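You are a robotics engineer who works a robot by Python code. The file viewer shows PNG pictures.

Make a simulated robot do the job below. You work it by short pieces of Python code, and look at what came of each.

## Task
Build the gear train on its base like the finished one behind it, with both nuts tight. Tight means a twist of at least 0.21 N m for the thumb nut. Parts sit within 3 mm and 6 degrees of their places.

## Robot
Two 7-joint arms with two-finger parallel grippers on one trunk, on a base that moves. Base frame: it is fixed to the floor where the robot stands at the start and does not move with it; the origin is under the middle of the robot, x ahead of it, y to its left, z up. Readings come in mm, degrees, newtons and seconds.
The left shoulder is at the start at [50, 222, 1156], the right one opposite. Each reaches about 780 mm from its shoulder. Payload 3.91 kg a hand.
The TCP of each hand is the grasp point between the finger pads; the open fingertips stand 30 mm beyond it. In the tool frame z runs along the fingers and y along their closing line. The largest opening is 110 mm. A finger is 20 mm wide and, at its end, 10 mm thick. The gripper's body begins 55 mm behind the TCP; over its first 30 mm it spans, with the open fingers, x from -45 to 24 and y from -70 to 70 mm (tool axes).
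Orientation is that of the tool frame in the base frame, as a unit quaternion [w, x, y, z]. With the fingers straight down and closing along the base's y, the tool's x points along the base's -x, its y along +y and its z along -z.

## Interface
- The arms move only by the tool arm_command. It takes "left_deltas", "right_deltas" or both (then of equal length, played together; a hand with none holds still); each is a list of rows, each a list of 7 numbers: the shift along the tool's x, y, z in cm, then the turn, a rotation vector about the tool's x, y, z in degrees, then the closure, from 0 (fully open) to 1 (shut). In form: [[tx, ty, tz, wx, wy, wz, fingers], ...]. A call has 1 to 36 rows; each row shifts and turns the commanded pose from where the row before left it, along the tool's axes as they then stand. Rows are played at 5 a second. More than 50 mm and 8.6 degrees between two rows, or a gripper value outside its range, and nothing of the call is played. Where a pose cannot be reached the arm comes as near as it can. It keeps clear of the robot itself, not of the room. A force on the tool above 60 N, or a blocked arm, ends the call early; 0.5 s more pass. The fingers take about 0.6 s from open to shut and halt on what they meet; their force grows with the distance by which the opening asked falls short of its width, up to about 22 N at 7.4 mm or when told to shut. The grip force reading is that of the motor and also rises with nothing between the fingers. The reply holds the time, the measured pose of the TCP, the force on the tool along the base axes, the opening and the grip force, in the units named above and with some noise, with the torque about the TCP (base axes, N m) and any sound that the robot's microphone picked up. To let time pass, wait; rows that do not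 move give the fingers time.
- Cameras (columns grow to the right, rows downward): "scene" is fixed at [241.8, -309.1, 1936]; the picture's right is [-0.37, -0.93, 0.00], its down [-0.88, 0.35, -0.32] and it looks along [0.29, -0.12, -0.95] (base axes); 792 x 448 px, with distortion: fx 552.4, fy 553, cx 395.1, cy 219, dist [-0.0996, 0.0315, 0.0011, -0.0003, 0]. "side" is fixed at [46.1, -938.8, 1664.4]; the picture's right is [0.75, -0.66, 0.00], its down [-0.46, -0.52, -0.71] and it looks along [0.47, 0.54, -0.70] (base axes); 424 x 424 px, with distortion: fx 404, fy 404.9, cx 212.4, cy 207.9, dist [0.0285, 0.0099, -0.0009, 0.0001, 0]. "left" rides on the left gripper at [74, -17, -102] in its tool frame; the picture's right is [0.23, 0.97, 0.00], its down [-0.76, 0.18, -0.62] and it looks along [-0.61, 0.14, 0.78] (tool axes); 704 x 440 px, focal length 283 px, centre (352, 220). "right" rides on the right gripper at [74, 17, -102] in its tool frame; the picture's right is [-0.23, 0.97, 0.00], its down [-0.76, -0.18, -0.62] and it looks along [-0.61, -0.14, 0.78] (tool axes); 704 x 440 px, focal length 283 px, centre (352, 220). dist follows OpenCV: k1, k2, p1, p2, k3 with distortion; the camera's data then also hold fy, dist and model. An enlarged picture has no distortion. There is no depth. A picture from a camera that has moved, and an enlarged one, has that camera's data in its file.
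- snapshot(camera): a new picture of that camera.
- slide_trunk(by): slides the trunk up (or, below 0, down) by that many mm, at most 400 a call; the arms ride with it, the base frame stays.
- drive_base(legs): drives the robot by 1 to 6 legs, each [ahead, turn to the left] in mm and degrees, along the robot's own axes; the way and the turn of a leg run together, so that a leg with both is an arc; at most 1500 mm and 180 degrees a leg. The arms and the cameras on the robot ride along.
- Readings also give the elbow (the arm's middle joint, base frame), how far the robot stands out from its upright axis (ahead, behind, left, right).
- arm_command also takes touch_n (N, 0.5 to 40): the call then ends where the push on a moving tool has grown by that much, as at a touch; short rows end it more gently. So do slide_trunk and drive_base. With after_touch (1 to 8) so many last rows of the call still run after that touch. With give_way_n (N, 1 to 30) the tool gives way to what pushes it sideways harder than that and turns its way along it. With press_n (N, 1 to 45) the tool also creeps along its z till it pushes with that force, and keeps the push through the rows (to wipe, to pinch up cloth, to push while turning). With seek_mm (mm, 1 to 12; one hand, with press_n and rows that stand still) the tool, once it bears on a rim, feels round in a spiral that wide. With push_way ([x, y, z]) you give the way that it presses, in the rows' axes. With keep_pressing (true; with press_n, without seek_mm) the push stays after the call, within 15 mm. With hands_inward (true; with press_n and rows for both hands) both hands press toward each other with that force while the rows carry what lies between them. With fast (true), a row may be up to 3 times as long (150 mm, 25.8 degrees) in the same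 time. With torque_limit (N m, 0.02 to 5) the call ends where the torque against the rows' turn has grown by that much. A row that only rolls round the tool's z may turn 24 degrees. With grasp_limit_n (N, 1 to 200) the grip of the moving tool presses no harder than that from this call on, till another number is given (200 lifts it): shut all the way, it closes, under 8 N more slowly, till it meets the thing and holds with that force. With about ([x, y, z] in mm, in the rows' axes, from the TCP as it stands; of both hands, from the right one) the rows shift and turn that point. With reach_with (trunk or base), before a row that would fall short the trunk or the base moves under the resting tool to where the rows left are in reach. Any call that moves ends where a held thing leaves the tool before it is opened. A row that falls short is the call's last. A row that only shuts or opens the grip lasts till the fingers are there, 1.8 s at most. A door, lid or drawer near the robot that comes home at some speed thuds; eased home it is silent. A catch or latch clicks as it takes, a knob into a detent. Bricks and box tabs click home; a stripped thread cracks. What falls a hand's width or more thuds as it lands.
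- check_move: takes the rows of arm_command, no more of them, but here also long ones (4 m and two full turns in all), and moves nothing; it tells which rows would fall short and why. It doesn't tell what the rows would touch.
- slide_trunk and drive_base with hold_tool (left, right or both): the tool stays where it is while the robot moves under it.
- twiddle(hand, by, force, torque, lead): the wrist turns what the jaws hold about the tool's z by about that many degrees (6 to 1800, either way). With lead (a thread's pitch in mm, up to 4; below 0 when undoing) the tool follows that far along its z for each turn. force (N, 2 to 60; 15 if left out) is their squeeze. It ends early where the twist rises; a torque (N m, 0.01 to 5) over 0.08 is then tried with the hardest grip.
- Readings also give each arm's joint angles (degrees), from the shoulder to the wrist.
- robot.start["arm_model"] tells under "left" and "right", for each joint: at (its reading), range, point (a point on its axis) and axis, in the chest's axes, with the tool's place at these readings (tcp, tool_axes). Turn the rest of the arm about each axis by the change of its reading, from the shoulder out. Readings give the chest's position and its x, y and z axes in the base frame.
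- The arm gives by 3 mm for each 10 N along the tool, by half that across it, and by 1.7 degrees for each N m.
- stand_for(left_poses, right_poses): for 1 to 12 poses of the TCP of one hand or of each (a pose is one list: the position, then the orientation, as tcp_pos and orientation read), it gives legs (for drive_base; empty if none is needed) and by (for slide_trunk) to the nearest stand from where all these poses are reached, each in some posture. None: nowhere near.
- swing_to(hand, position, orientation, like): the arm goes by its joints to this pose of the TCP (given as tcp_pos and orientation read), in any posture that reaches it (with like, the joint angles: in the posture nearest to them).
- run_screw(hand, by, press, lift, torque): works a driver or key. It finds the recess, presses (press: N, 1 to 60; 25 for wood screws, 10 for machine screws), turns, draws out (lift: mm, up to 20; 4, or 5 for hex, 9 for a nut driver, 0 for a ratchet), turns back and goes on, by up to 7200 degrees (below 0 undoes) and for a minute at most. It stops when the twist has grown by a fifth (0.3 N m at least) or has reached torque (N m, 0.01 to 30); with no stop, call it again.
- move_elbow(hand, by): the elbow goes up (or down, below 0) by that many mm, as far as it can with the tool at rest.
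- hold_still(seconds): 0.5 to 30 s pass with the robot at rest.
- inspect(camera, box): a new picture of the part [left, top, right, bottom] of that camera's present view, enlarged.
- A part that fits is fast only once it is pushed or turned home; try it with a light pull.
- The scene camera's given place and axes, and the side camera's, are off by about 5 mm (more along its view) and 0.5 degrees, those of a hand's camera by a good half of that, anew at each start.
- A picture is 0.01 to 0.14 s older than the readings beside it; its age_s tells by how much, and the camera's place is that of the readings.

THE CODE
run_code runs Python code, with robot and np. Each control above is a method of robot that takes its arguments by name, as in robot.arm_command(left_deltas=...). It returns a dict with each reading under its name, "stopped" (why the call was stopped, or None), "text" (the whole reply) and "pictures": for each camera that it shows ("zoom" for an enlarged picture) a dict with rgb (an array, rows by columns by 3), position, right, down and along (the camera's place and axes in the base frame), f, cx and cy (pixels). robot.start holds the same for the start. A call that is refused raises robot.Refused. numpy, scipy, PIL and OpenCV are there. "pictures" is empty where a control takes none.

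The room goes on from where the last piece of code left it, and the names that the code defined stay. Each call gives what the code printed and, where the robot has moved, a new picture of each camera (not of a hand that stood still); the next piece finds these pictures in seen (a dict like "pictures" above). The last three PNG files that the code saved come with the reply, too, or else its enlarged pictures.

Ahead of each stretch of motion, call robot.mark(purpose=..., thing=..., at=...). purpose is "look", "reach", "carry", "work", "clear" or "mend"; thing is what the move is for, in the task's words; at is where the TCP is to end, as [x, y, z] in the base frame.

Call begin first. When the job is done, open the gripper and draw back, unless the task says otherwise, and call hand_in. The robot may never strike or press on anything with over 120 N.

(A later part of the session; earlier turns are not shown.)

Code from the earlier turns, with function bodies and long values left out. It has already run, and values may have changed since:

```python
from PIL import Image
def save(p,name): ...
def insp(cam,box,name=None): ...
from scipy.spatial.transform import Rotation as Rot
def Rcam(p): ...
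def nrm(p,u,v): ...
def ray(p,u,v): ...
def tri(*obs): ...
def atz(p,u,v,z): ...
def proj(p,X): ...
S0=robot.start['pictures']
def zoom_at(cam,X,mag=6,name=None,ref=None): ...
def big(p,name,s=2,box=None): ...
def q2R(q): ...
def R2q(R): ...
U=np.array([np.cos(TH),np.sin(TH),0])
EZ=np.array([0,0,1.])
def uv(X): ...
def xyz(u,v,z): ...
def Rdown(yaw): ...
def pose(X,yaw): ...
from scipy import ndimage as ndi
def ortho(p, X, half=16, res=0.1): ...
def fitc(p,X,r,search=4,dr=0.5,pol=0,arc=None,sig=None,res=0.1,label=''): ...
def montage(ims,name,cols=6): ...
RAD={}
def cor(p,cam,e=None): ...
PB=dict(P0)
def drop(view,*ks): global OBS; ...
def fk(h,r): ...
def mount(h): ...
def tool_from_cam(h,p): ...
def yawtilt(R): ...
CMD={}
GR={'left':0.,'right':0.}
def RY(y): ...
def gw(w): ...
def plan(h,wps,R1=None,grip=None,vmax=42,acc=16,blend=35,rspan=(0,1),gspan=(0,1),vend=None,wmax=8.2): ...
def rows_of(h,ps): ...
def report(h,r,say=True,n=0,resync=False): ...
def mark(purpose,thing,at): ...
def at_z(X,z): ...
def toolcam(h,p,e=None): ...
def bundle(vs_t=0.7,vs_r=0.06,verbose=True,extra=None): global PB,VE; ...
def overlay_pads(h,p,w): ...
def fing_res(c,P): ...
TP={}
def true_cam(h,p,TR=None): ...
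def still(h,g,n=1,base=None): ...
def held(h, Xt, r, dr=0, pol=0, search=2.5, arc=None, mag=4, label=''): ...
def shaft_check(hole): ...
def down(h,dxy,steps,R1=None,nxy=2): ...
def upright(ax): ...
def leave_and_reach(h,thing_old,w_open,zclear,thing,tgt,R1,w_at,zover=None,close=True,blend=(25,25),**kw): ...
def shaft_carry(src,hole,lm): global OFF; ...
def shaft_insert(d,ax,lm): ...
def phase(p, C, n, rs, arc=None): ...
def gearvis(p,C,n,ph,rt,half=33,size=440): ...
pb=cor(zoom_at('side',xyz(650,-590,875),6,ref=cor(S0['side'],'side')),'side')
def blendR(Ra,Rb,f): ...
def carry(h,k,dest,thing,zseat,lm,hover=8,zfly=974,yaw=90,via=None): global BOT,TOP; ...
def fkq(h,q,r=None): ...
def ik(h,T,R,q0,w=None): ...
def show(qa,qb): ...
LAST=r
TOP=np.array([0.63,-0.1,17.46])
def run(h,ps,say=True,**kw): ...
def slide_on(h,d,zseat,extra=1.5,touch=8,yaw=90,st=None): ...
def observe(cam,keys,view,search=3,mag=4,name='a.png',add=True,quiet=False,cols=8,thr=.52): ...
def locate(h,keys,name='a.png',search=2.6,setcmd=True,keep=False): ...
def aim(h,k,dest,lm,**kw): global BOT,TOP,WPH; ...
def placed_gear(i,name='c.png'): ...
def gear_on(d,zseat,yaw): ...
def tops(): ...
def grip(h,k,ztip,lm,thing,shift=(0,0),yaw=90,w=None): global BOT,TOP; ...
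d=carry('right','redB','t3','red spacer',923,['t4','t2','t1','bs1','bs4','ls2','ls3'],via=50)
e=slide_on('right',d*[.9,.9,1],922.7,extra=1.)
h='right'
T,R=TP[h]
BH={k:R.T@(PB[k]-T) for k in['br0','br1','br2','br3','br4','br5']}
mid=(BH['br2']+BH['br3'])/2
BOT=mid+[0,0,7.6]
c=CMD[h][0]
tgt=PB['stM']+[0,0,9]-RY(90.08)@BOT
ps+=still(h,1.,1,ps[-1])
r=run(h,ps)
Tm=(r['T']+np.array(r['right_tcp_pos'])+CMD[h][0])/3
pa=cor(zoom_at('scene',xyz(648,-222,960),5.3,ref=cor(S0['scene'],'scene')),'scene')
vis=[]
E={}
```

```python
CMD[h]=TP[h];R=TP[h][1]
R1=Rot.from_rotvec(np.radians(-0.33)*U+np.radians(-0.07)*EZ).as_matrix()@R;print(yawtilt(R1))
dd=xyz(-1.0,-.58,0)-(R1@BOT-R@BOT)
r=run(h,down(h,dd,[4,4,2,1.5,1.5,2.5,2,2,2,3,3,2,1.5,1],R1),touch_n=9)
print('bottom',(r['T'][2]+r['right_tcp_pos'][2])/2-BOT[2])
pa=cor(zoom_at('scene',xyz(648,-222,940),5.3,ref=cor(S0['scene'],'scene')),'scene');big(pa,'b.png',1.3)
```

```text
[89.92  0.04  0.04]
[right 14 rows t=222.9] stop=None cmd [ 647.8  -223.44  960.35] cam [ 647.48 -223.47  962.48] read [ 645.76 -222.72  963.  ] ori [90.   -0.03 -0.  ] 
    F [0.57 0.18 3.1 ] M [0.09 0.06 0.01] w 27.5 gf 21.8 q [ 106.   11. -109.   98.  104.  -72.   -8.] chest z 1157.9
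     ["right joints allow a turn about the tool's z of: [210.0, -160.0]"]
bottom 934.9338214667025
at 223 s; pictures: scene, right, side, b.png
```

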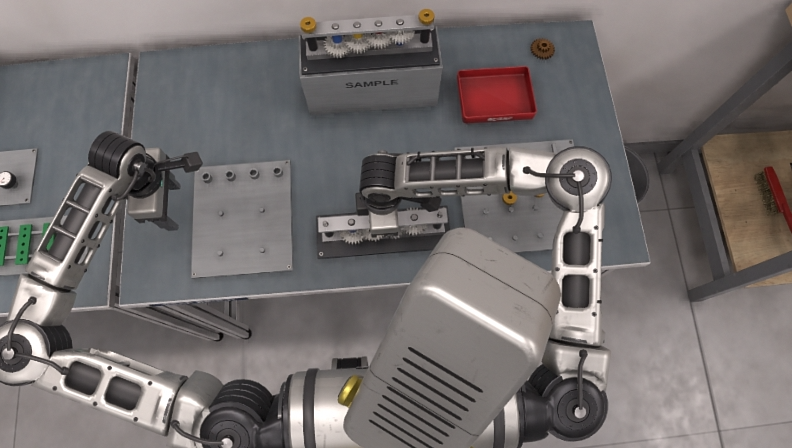

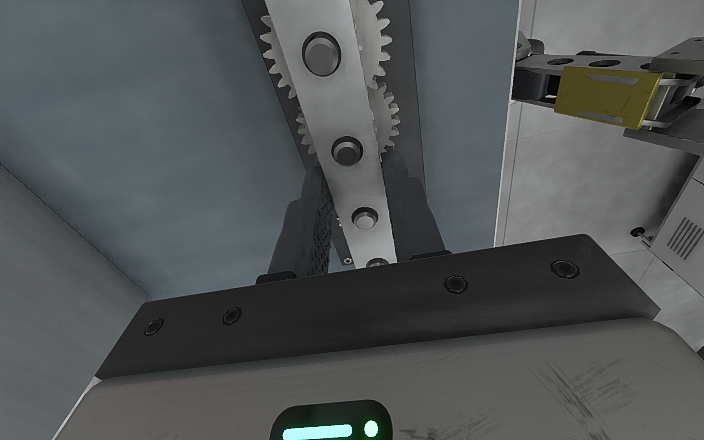

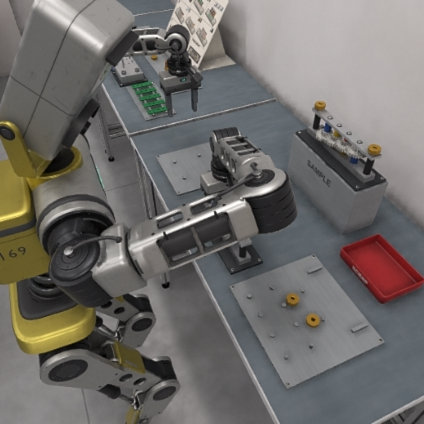

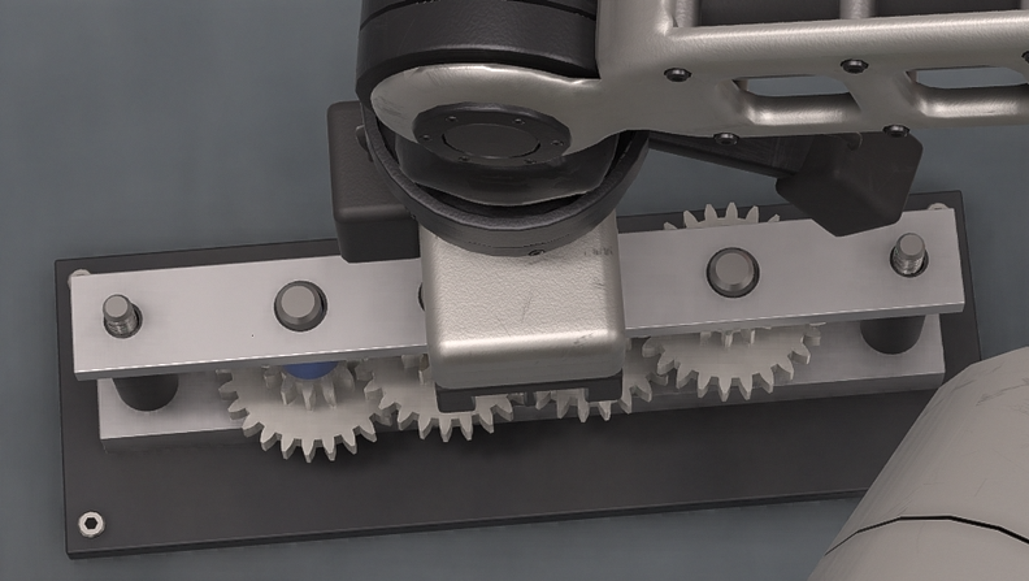

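```python
CMD[h]=(CMD[h][0]+[0,0,.8],CMD[h][1])
r=leave_and_reach('right','bridge',40,1010,'thumb nut',at_z(PB['nutA'],920),RY(180),40,zover=1000,close=False,blend=(18,45))
locate('right',['nutA','nutB','rs1','rs2','rs3','rs4','bs2','bs3'],name='a.png',search=3.2)
pa=cor(zoom_at('scene',xyz(648,-222,930),5.5,ref=cor(S0['scene'],'scene')),'scene');pb=cor(zoom_at('side',xyz(648,-222,925),5,ref=cor(S0['side'],'side')),'side')
Image.fromarray(np.hstack([pa['rgb'][10:434],pb['rgb'][:424]])).save('b.png')
```

```text
[right 22 rows t=228.0] stop=None cmd [ 695.67 -485.96  920.  ] cam [ 695.42 -487.77  919.5 ] read [ 694.17 -487.    919.5 ] ori [179.87  -0.08  -0.04] 
    F [-0.61 -0.72  0.  ] M [0.02 0.01 0.01] w 40.7 gf 0.0 q [  98.   53. -110.  103.   92.  -76. -132.] chest z 1156.9
     ["right joints allow a turn about the tool's z of: [300.0, -40.0]"]
located right [ 694.74 -487.33  919.22] [179.9   -0.07  -0.03] minus cmd [-0.92 -1.37 -0.78] minus cam [-0.68  0.44 -0.28] {'nutA': 0.03, 'nutB': 0.03, 'bs2': 0.07, 'bs3': 0.06} 2.1
at 228 s; pictures: scene, right, side, a.png, b.png
```

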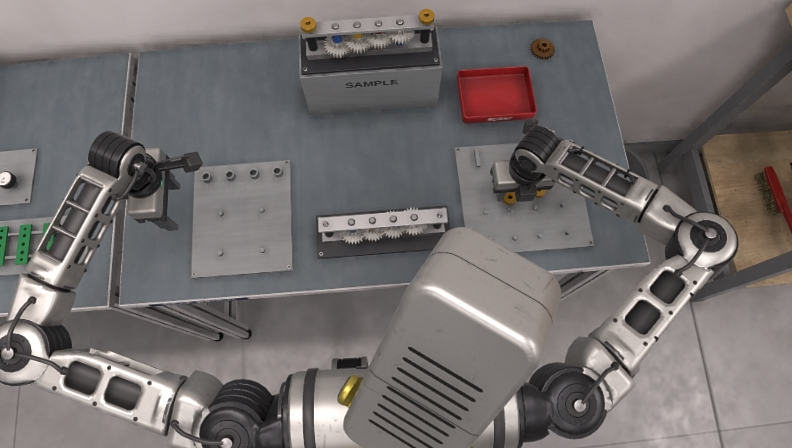

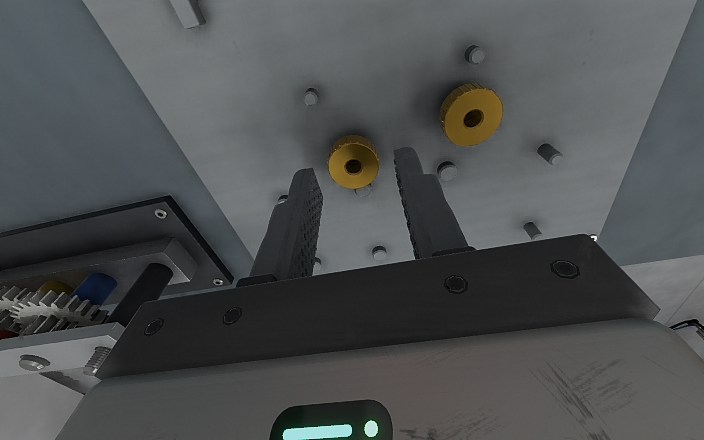

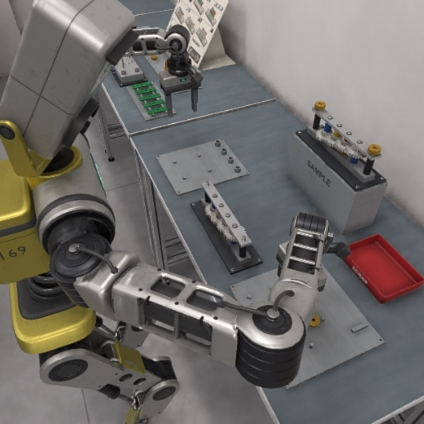

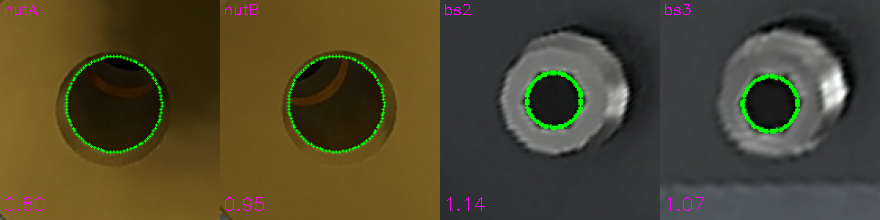

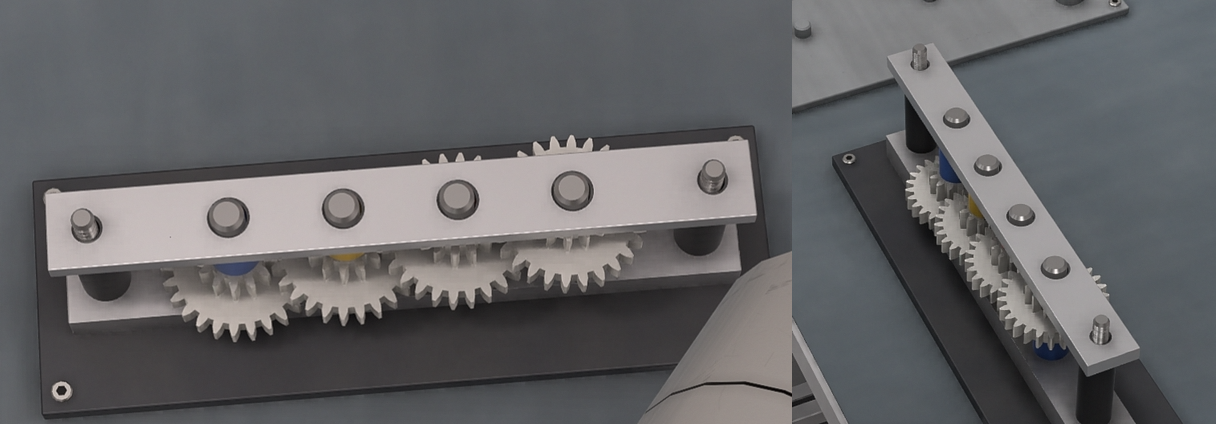

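```python
ref=robot.snapshot(camera='right')['pictures']['right']
p=true_cam('right',zoom_at('right',PB['stR']-[0,0,6],7,ref=true_cam('right',ref)))
dirc=p['position']-PB['stR'];dirc[2]=0;dirc/=np.linalg.norm(dirc)
zs=np.arange(943,953.5,.03);cols=[]
for a in np.radians(np.arange(-60,61,1.)):
    dv=Rot.from_rotvec([0,0,a]).apply(dirc);q=proj(p,np.array([at_z(PB['stR']+4*dv,z) for z in zs]))
    cols.append(ndi.map_coordinates(p['rgb'].astype(float).mean(2),[q[:,1],q[:,0]],order=1))
A=np.array(cols).T;B=A-ndi.gaussian_filter1d(A,40,axis=0)
pit=np.arange(.7,3,.01);sc=[np.abs((B*np.exp(2j*np.pi*zs/pp)[:,None]).sum(0)).sum() for pp in pit];print('pitch',pit[np.argmax(sc)])
p2=true_cam('right',zoom_at('right',PB['nutB']-[0,0,6],4,ref=true_cam('right',ref)))
f=fitc(p2,PB['nutB']+[0,0,.4],14,.6,1.2,0);print('nut radius',f['r'])
montage([np.clip(p['rgb']*1.4,0,255).astype(np.uint8),np.clip(p2['rgb']*1.4,0,255).astype(np.uint8)],'a.png',2)
p3=true_cam('right',zoom_at('right',xyz(648,-250,915),3.5,ref=true_cam('right',ref)));big(np.clip(p3['rgb']*1.6,0,255).astype(np.uint8)[::-1,::-1],'b.png',1.5)
```

```text
pitch 1.2600000000000005
nut radius 13.994881927654935
at 228 s; pictures: a.png, b.png
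```

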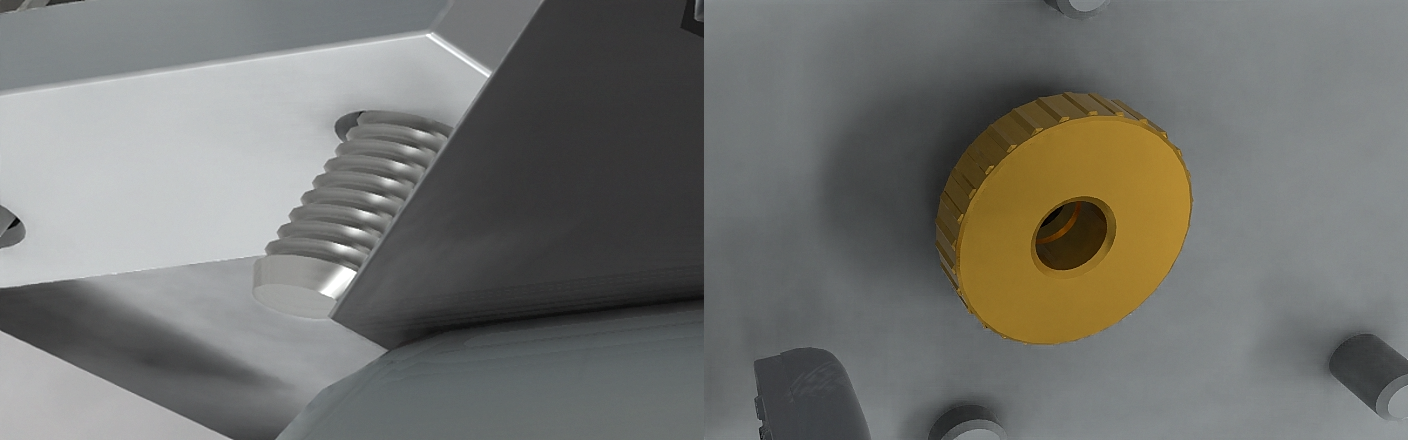

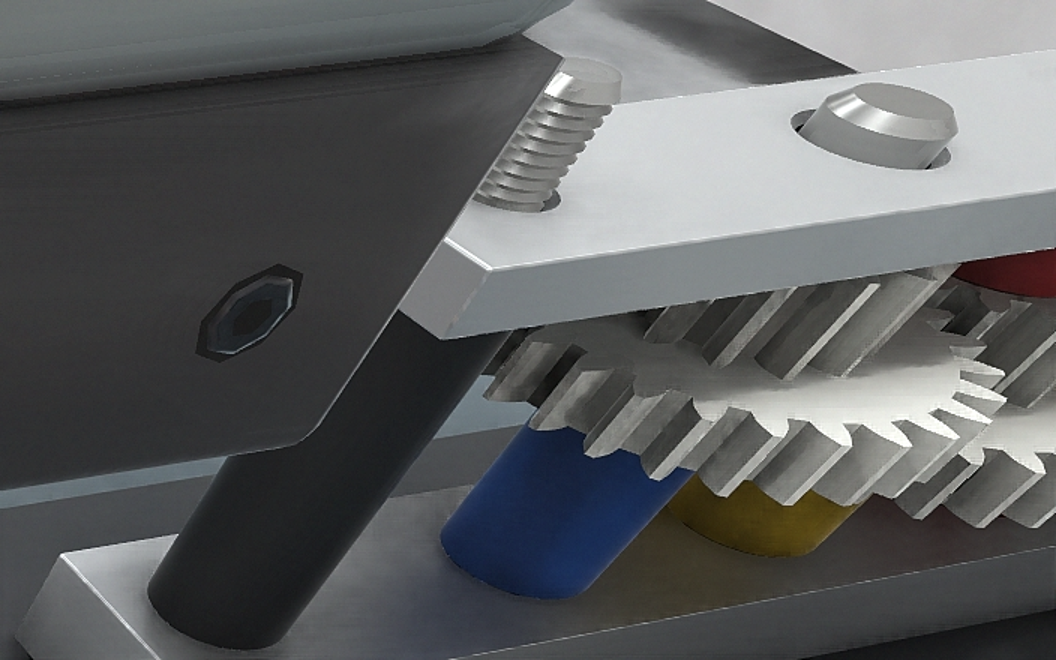

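```python
def aim(h,k,dest,lm):
    global TOP,BOT
    locate(h,lm,name='a.png',search=3);T,R=TP[h]
    f=held(h,TOP,4.3,0,1,search=.8,label='top');fo=held(h,TOP-[0,0,.4],14,0,0,search=1.2,label='rim')
    print('moved in hand',f['t']-TOP,round(f['score'],2),'rim',fo['t']-TOP,round(fo['score'],2))
    d=PB[dest]-(T+R@BOT);print('dest-bottom',uv(d))
    Image.fromarray(np.hstack([f['p']['rgb'],np.vstack([f['vis'],fo['vis']])])).save('b.png')
    return d
tops()
r=grip('right','nutA',4.8,['nutB','bs2','bs3','rs1','rs2'],'thumb nut',yaw=180)
assert 25<r['right_gripper_width']<31
d=carry('right','nutA','stL','thumb nut',951,['t1','t2','t3','t4','bs1','bs4','ls2','bs2'],via=50,zfly=978,yaw=180)
```

```text
t1 [-0.13  0.09] 0.64; t2 [-0.18  0.13] 0.64; t3 [-0.05  0.06] 0.64; t4 [-0.28  0.07] 0.64; 
[right 5 rows t=229.5] stop=None cmd [ 695.67 -485.96  899.6 ] cam [ 696.3  -484.2   901.26] read [ 696.64 -485.17  900.5 ] ori [180.4    0.02  -0.05] 
    F [-0.41 -0.02  0.1 ] M [0.02 0.01 0.  ] w 26.7 gf 22.5 q [  97.   52. -112.  101.   91.  -73. -132.] chest z 1156.8
     ["right joints allow a turn about the tool's z of: [300.0, -40.0]"]
located right [ 696.85 -485.34  900.66] [180.4    0.02  -0.06] minus cmd [1.18 0.62 1.06] minus cam [ 0.54 -1.14 -0.6 ] {'nutB': 0.0, 'bs2': 0.02} 2.7
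top expected [-1.19  0.59 20.27] seen [-1.15 -0.08 20.27] 0.66 bot [-1.16 -0.08 35.86]
[right 16 rows t=232.9] stop=None cmd [ 648.73 -114.46  998.49] cam [ 648.97 -114.12  998.5 ] read [ 649.98 -113.71  999.1 ] ori [180.43  -0.01  -0.04] 
    F [-0.23 -0.28  0.6 ] M [-0.01  0.03 -0.01] w 26.7 gf 22.0 q [ 104.   -8. -100.   76.  106.  -82.  -99.] chest z 1158.1
     ["right joints allow a turn about the tool's z of: [260.0, -70.0]"]
located right [ 649.48 -113.03  999.29] [180.35   0.02  -0.04] minus cmd [0.75 1.43 0.8 ] minus cam [0.51 1.09 0.79] {'t1': 0.15, 't3': 0.12, 't4': 0.08, 'bs1': 0.06, 'ls2': 0.01} 5.4
moved in hand [-0.01 -0.01 -0.  ] 0.51 rim [-0.06 -0.01 -0.4 ] 0.65
dest-bottom [-0.76 -1.39 -8.8 ]
at 233 s; pictures: scene, right, side, a.png, b.png
```

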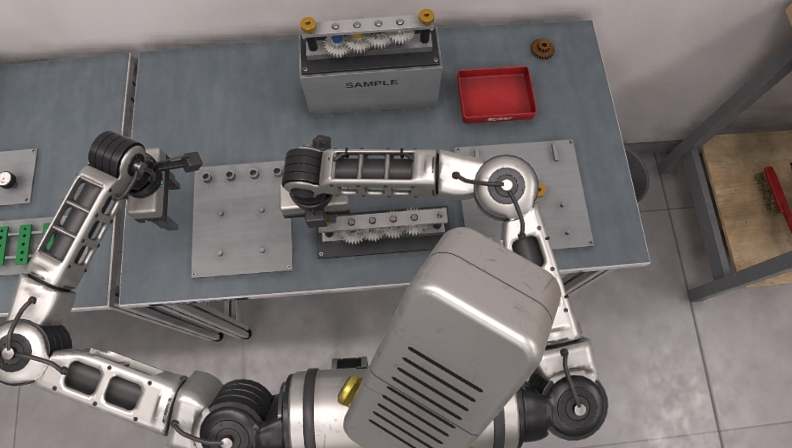

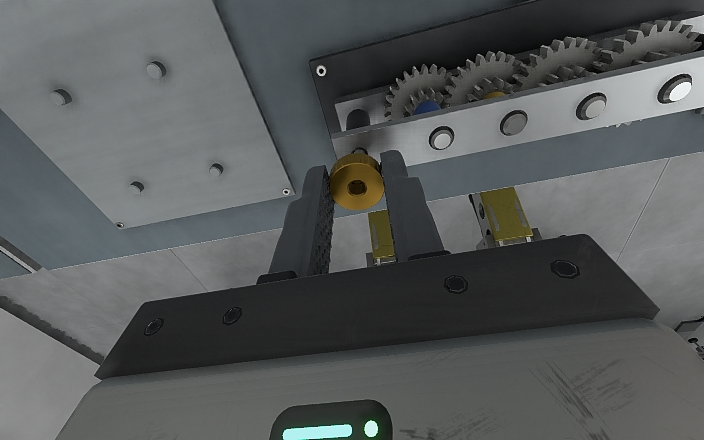

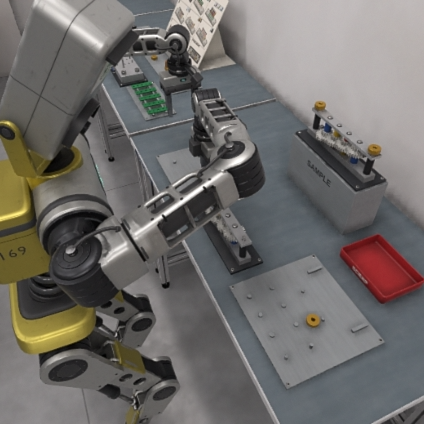

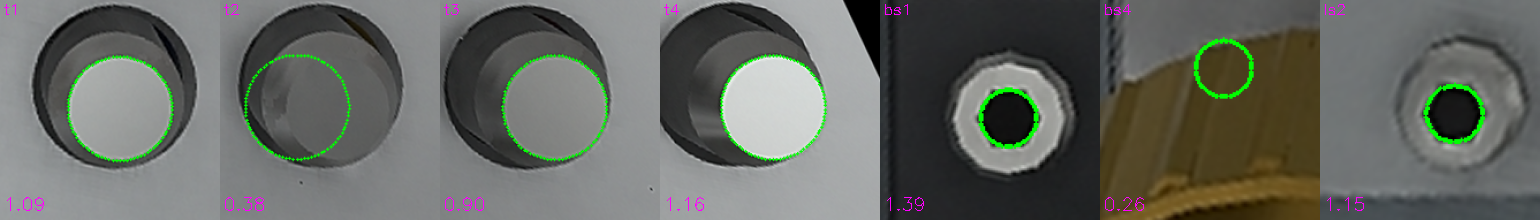

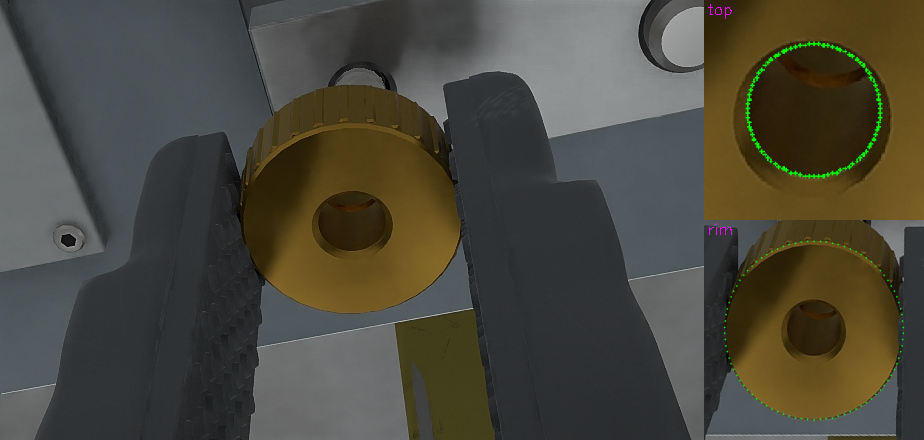

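```python
LML=['t1','t2','t3','t4','bs1','ls2']
def nut_state(lm,name='b.png',zguess=None):
    locate('right',lm,name=None,setcmd=False,search=3);T,R=TP['right']
    f=held('right',TOP,4.3,0,1,search=1.2,label='top')
    print('in hand',f['t']-TOP,round(f['score'],2),'nut top',uv(f['C']),'above final',round(f['C'][2]-958.17,2))
    big(f['p'],name,1)
r=run(h,down(h,d*[.9,.9,1],[4,3.5,1.5,1.2,1.2,1.2,1.2,1.2,1.2,1.2]),touch_n=3.5)
nut_state(LML)
```

```text
[right 10 rows t=235.2] stop=None cmd [ 648.79 -114.29  981.89] cam [ 648.99 -114.3   982.37] read [ 650.67 -113.91  983.  ] ori [180.27   0.09  -0.04] 
    F [ 0.09 -0.6   3.3 ] M [-0.05 -0.01  0.  ] w 26.7 gf 21.9 q [ 103.   -8. -102.   77.  105.  -80.  -98.] chest z 1158.2
     ["right joints allow a turn about the tool's z of: [270.0, -70.0]"]
located right [ 648.33 -114.57  982.79] [180.3    0.09  -0.06] minus cmd [-0.47 -0.28  0.9 ] minus cam [-0.66 -0.27  0.41] {'t1': 0.14, 't3': 0.08, 'bs1': 0.06, 'ls2': 0.05} 2.1
in hand [0.13 0.01 0.  ] 0.71 nut top [ 647.34 -114.52  962.51] above final 4.34
at 235 s; pictures: scene, right, side, b.png
```

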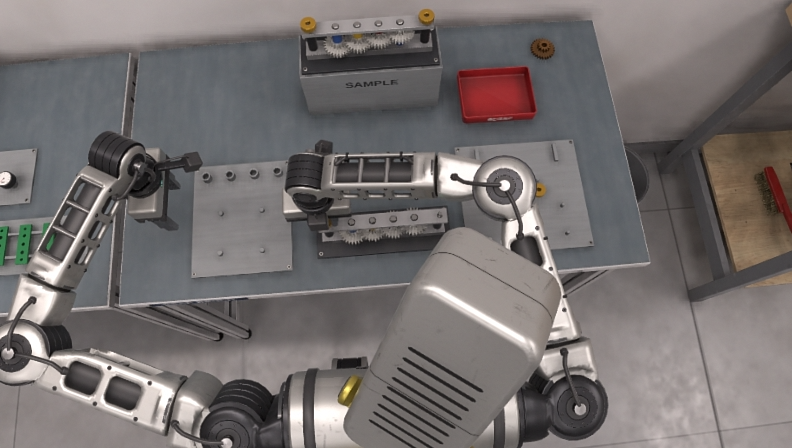

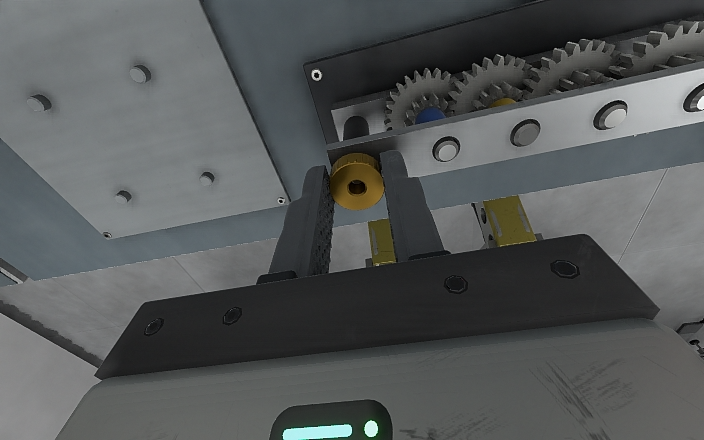

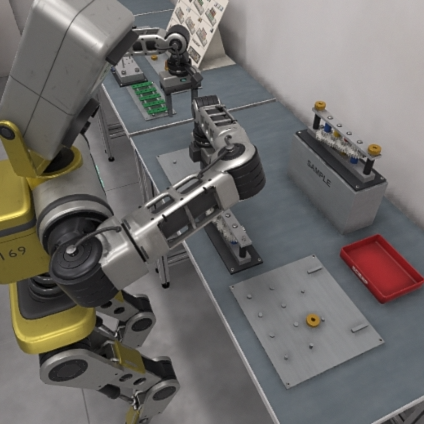

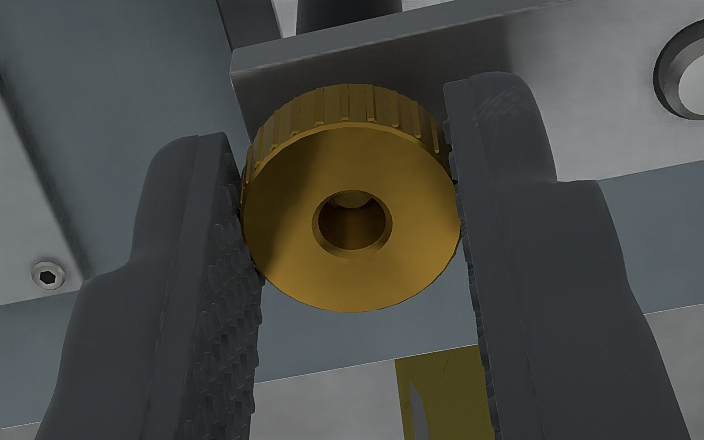

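```python
mark('work','thumb nut',at_z(PB['stL'],978.5))
def roll(h,deg,g,step=22,**kw):
    global LAST
    n=int(np.ceil(abs(deg)/step));rows=[[0,0,0,0,0,deg/n,g]]*n
    r=robot.arm_command(**{h+'_deltas':rows},**kw);LAST=r;GR[h]=g
    T,R=CMD[h];R1=R@Rot.from_rotvec([0,0,np.radians(deg)]).as_matrix();ab=np.array(kw.get('about',[0,0,0.]))
    CMD[h]=(T+R@ab-R1@ab,R1)
    return report(h,r,True,n)
r=roll(h,255,1.,about=[-1.05,-.07,0.],press_n=4,torque_limit=0.2)
nut_state(['t1','t2','t3','t4','bs1','bs4','ls2','ls3','bs2','bs3'])
```

```text
[right 12 rows t=238.2] stop=None cmd [ 647.53 -113.19  981.89] cam [ 647.4  -113.54  981.75] read [ 648.27 -113.62  982.5 ] ori [-75.13  -0.15   0.11] 
    F [0.25 1.55 3.1 ] M [-0.01  0.04  0.02] w 26.7 gf 22.3 q [ 112.  -11. -112.   77.  118.  -71.  154.] chest z 1158.2
     ["right joints allow a turn about the tool's z of: [30.0, -330.0]"]
located right [ 647.54 -113.72  981.84] [-75.13  -0.14   0.11] minus cmd [ 0.01 -0.53 -0.05] minus cam [ 0.15 -0.18  0.09] {'t1': 0.13, 'bs1': 0.02, 'bs4': 0.02} 0.5
in hand [ 0.03 -0.04  0.  ] 0.56 nut top [ 647.67 -114.79  961.56] above final 3.39
at 238 s; pictures: scene, right, side, b.png
```

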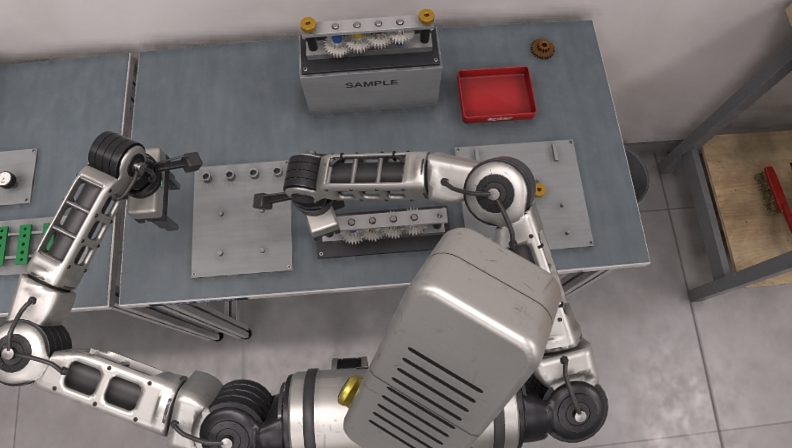

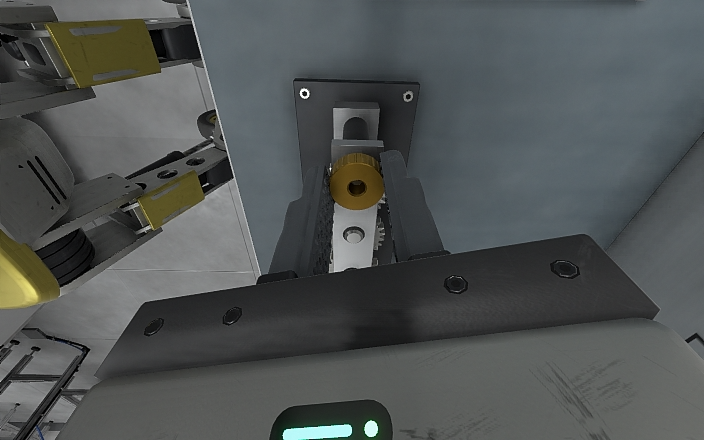

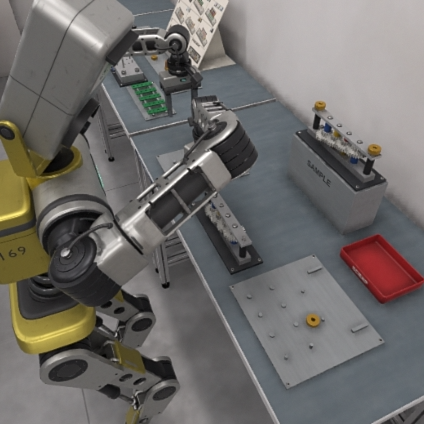

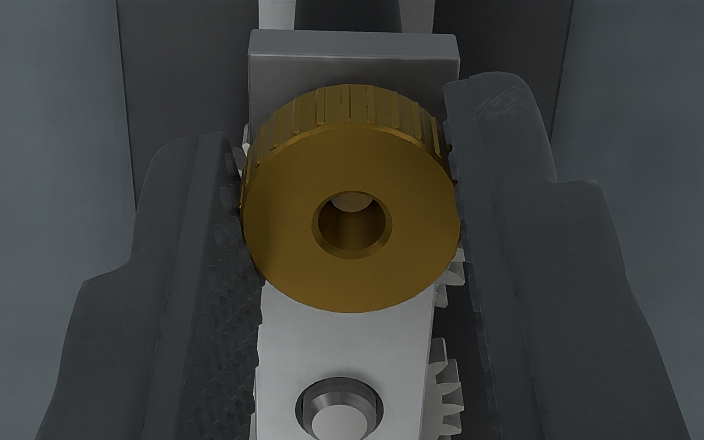

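```python
def wind_back(h,deg,shift,w=37):
    global LAST
    T,R=CMD[h];g=gw(w);n=int(np.ceil(deg/23.5));s=R.T@shift/10
    rows=[[0,0,0,0,0,0,g],[float(s[0]),float(s[1]),float(s[2]),0,0,-8,g]]+[[0,0,0,0,0,-(deg-8)/n,g]]*n
    r=robot.arm_command(**{h+'_deltas':rows});LAST=r;GR[h]=g
    CMD[h]=(T+shift,R@Rot.from_rotvec([0,0,np.radians(-deg)]).as_matrix())
    return report(h,r,True,n)
CMD[h]=TP[h]
r=wind_back(h,290,xyz(.05,-.45,.3))
locate(h,['t1','t2','t3','t4','bs1','bs4','ls2','bs2'],name=None,search=3);print('off axis',uv(TP[h][0]-PB['stL']))
assert np.linalg.norm((TP[h][0]-PB['stL'])[:2])<1.1
r=robot.twiddle(hand=h,by=1300,force=15,torque=0.33,lead=1.25);LAST=r
report(h,r,True);CMD[h]=(r['T'],r['R']);GR[h]=gw(r['right_gripper_width'])
```

```text
[right 13 rows t=242.3] stop=None cmd [ 647.59 -114.17  982.14] cam [ 647.49 -114.14  981.57] read [ 647.24 -113.    979.6 ] ori [-144.72    0.09   -0.16] 
    F [-0.37 -1.16 -0.1 ] M [-0.    0.04 -0.03] w 36.7 gf 0.1 q [  96.   -8.  -95.   77.   97.  -86. -132.] chest z 1158.3
     ["right joints allow a turn about the tool's z of: [310.0, -40.0]"]
located right [ 647.33 -113.78  980.74] [-144.69    0.13   -0.19] minus cmd [-0.26  0.39 -1.4 ] minus cam [-0.16  0.35 -0.83] {'t2': 0.23, 't3': 0.23, 'bs1': 0.03, 'bs4': 0.02, 'ls2': 0.07, 'bs2': 0.04} 5.3
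off axis [-0.24  0.6  26.11]
[right 0 rows t=288.6] stop=None cmd [ 647.33 -113.78  980.74] cam [ 647.89 -114.9   976.75] read [ 648.44 -113.15  976.  ] ori [-4.78 -0.72 -0.6 ] 
    F [ 0.63 -0.33 -0.4 ] M [ 0.02 -0.04 -0.01] w 41.6 gf 0.1 q [  67.  -14.  -62.   76.   58. -115.   81.] chest z 1158.0
     ['fingers rolled: 1300.0', 'strokes: 8']
at 289 s; pictures: scene, right, side, 831_zoom.png, 832_zoom.png, 833_zoom.png
```

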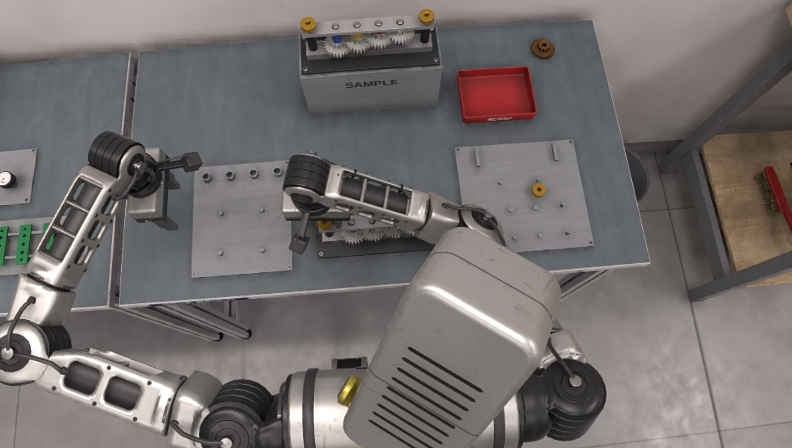

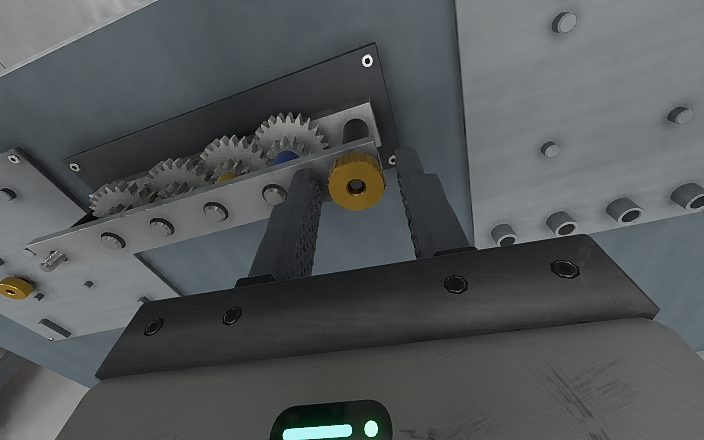

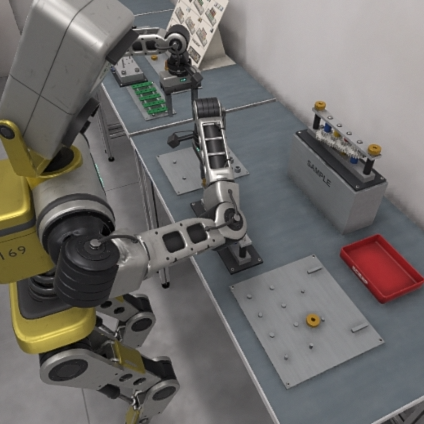

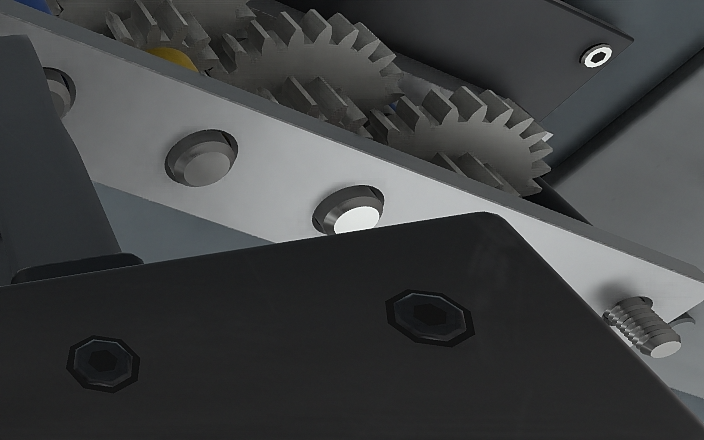

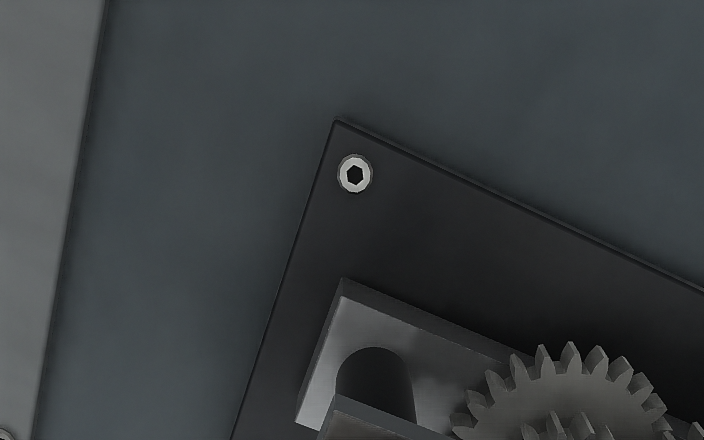

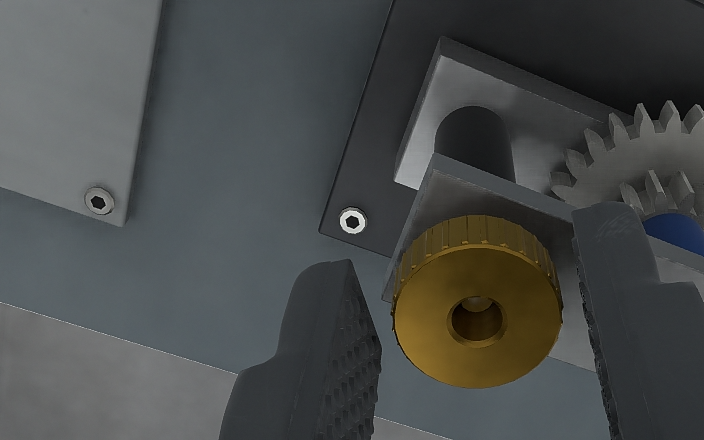

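```python
print(r['text'])
LMA=['t1','t2','t3','t4','bs1','bs4','ls2','ls3','bs2','bs3','rs1','rs4']
def nut_z(st,z0=959,name='b.png',setcmd=False):
    locate('right',LMA,name=None,setcmd=setcmd,search=3);T,R=TP['right']
    out=[]
    for rr,pol,dz in((4.3,1,0),(14,0,.4)):
        f=held('right',R.T@(at_z(PB[st],z0+dz)-T),rr,0,pol,search=2.5)
        o,dv=ray(f['p'],*f['px']);t=(PB[st]-o)[:2]@dv[:2]/(dv[:2]@dv[:2]);X=o+t*dv
        print('nut top',uv(X),'above final',round(X[2]-dz-958.17,2),round(f['score'],2));out.append(f)
    Image.fromarray(np.hstack([np.clip(f['p']['rgb']*1.5,0,255).astype(np.uint8),np.vstack([a['vis'] for a in out])])).save(name)
nut_z('stL')
print(uv(np.array(r['right_elbow'])))
big(zoom_at('side',PB['stL'],10,ref=cor(S0['side'],'side')),'c.png',1.5)
```

```text
time_s: 288.6
left_tcp_pos: [693.3, -62.1, 1041.7]
left_orientation: [0.003, -0.589, 0.808, 0.0]
left_ft_force: [-0.5, 1.8, 0.1]
left_mean force: [-0.14, 0.2, 0.35]
left_torque: [-0.01, 0.0, -0.02]
left_gripper_width: 66.5
left_finger_force: 0.0
left_joint angles: [114.7, 71.6, -106.5, 100.0, -81.5, 95.5, -61.7]
left_elbow: [481.8, 132.6, 1199.5]
right_tcp_pos: [584.4, -302.9, 976.0]
right_orientation: [-0.007, 0.194, 0.981, -0.005]
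right_ft_force: [0.5, -0.5, -0.4]
right_mean force: [0.34, -0.33, -0.05]
right_torque: [0.01, -0.04, -0.01]
right_gripper_width: 41.6
right_finger_force: 0.1
right_joint angles: [67.3, -13.7, -61.8, 76.3, 58.3, -115.2, 81.3]
right_elbow: [431.8, -519.0, 1058.5]
trunk travel left (down, up): [-400.0, 83.0]
robot x, y, heading: [175.0, -296.1, -18.6]
stands out: [474.0, 293.0, 562.0, 293.0]
chest position: [175.0, -293.7, 1158.0]
chest axes: [[0.9491, -0.3151, 0.0], [0.3151, 0.9491, 0.0002], [-0.0001, -0.0001, 1.0]]
fingers rolled: 1300.0
strokes: 8
located right [ 648.02 -114.03  976.54] [-4.75 -0.73 -0.6 ] minus cmd [ 0.14  0.87 -0.21] minus cam [ 0.14  0.87 -0.21] {'t1': 0.07, 't2': 0.01, 'bs1': 0.02, 'bs4': 0.01, 'bs3': 0.01, 'rs1': 0.01} 1.2
nut top [ 647.56 -114.41  957.65] above final -0.52 0.62
nut top [ 647.57 -114.38  957.88] above final -0.69 0.55
[ 567.88 -365.13 1058.5 ]
at 289 s; pictures: b.png, c.png
```

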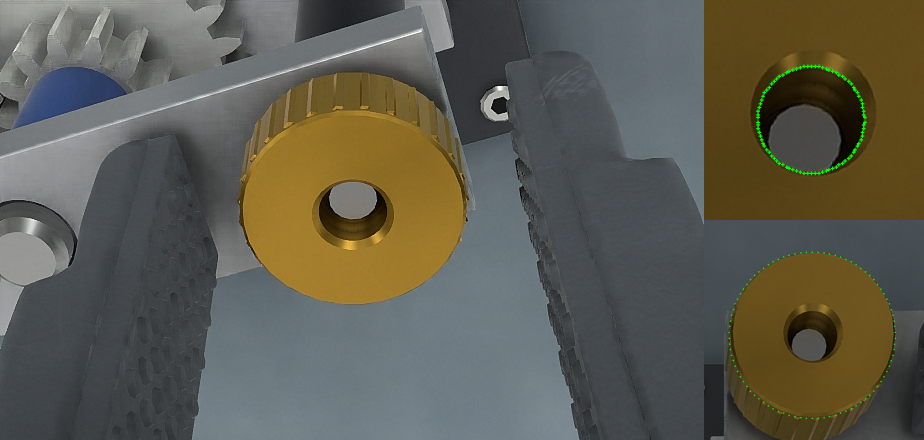

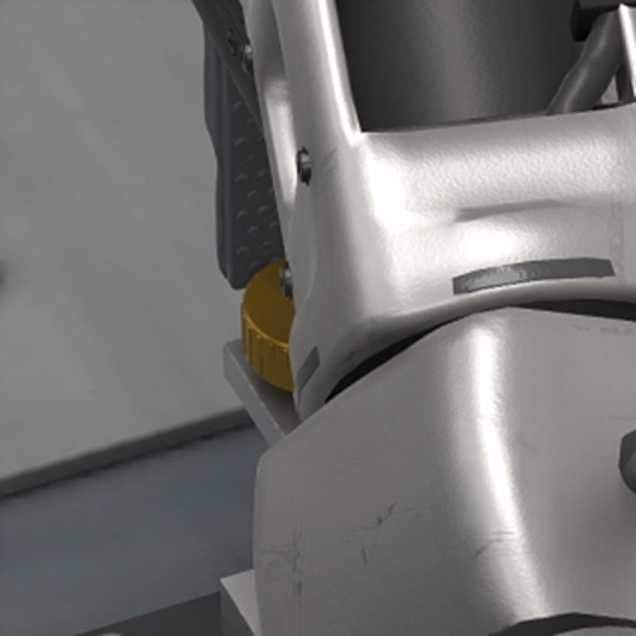

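```python
mark('work','thumb nut',at_z(PB['stL'],976.5))
r=robot.move_elbow(hand=h,by=130);LAST=r;report(h,r)
locate(h,LMA,name='a.png',search=3);print('off axis',uv(TP[h][0]+TP[h][1]@[0,0,24]-PB['stL']))
if np.linalg.norm((TP[h][0]+TP[h][1]@[0,0,24]-PB['stL'])[:2])<1.1:
    r=robot.twiddle(hand=h,by=300,force=18,torque=0.33,lead=1.25);LAST=r
    report(h,r,True);CMD[h]=(r['T'],r['R']);GR[h]=gw(r['right_gripper_width'])
    nut_z('stL',957.6)
```

```text
[right 0 rows t=290.1] stop=None cmd [ 647.89 -114.9   976.75] cam [ 647.33 -114.79  975.34] read [ 647.97 -114.34  974.8 ] ori [-4.73 -0.77 -0.72] 
    F [ 0.98  0.21 -0.7 ] M [ 0.03 -0.01  0.  ] w 41.6 gf 0.1 q [ 95.  -8. -95.  76.  97. -86.  88.] chest z 1160.7
located right [ 647.83 -113.97  975.55] [-4.76 -0.75 -0.69] minus cmd [-0.06  0.94 -1.2 ] minus cam [0.5  0.82 0.2 ] {'t1': 0.04, 't2': 0.04, 'bs1': 0.03, 'bs4': 0.01, 'bs3': 0.02, 'rs1': 0.01} 1.7
off axis [-0.06  0.13 -3.08]
[right 0 rows t=308.0] stop=None cmd [ 647.83 -113.97  975.55] cam [ 647.21 -115.63  975.77] read [ 649.32 -114.97  976.1 ] ori [55.31 -0.54 -0.57] 
    F [-0.09  0.6  -0.1 ] M [-0.01  0.03 -0.01] w 40.7 gf 0.1 q [  78.   -9.  -76.   77.   75. -103.   26.] chest z 1161.2
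     ['fingers rolled: 300.0', 'strokes: 3']
located right [ 647.58 -114.47  975.73] [55.33 -0.55 -0.58] minus cmd [ 0.37  1.16 -0.04] minus cam [ 0.37  1.16 -0.04] {'t1': 0.09, 't2': 0.07, 'bs4': 0.03, 'ls2': 0.02} 1.9
nut top [ 647.48 -114.29  957.57] above final -0.6 0.72
nut top [ 647.52 -114.33  957.91] above final -0.66 0.67
at 308 s; pictures: scene, right, side, a.png, b.png
```

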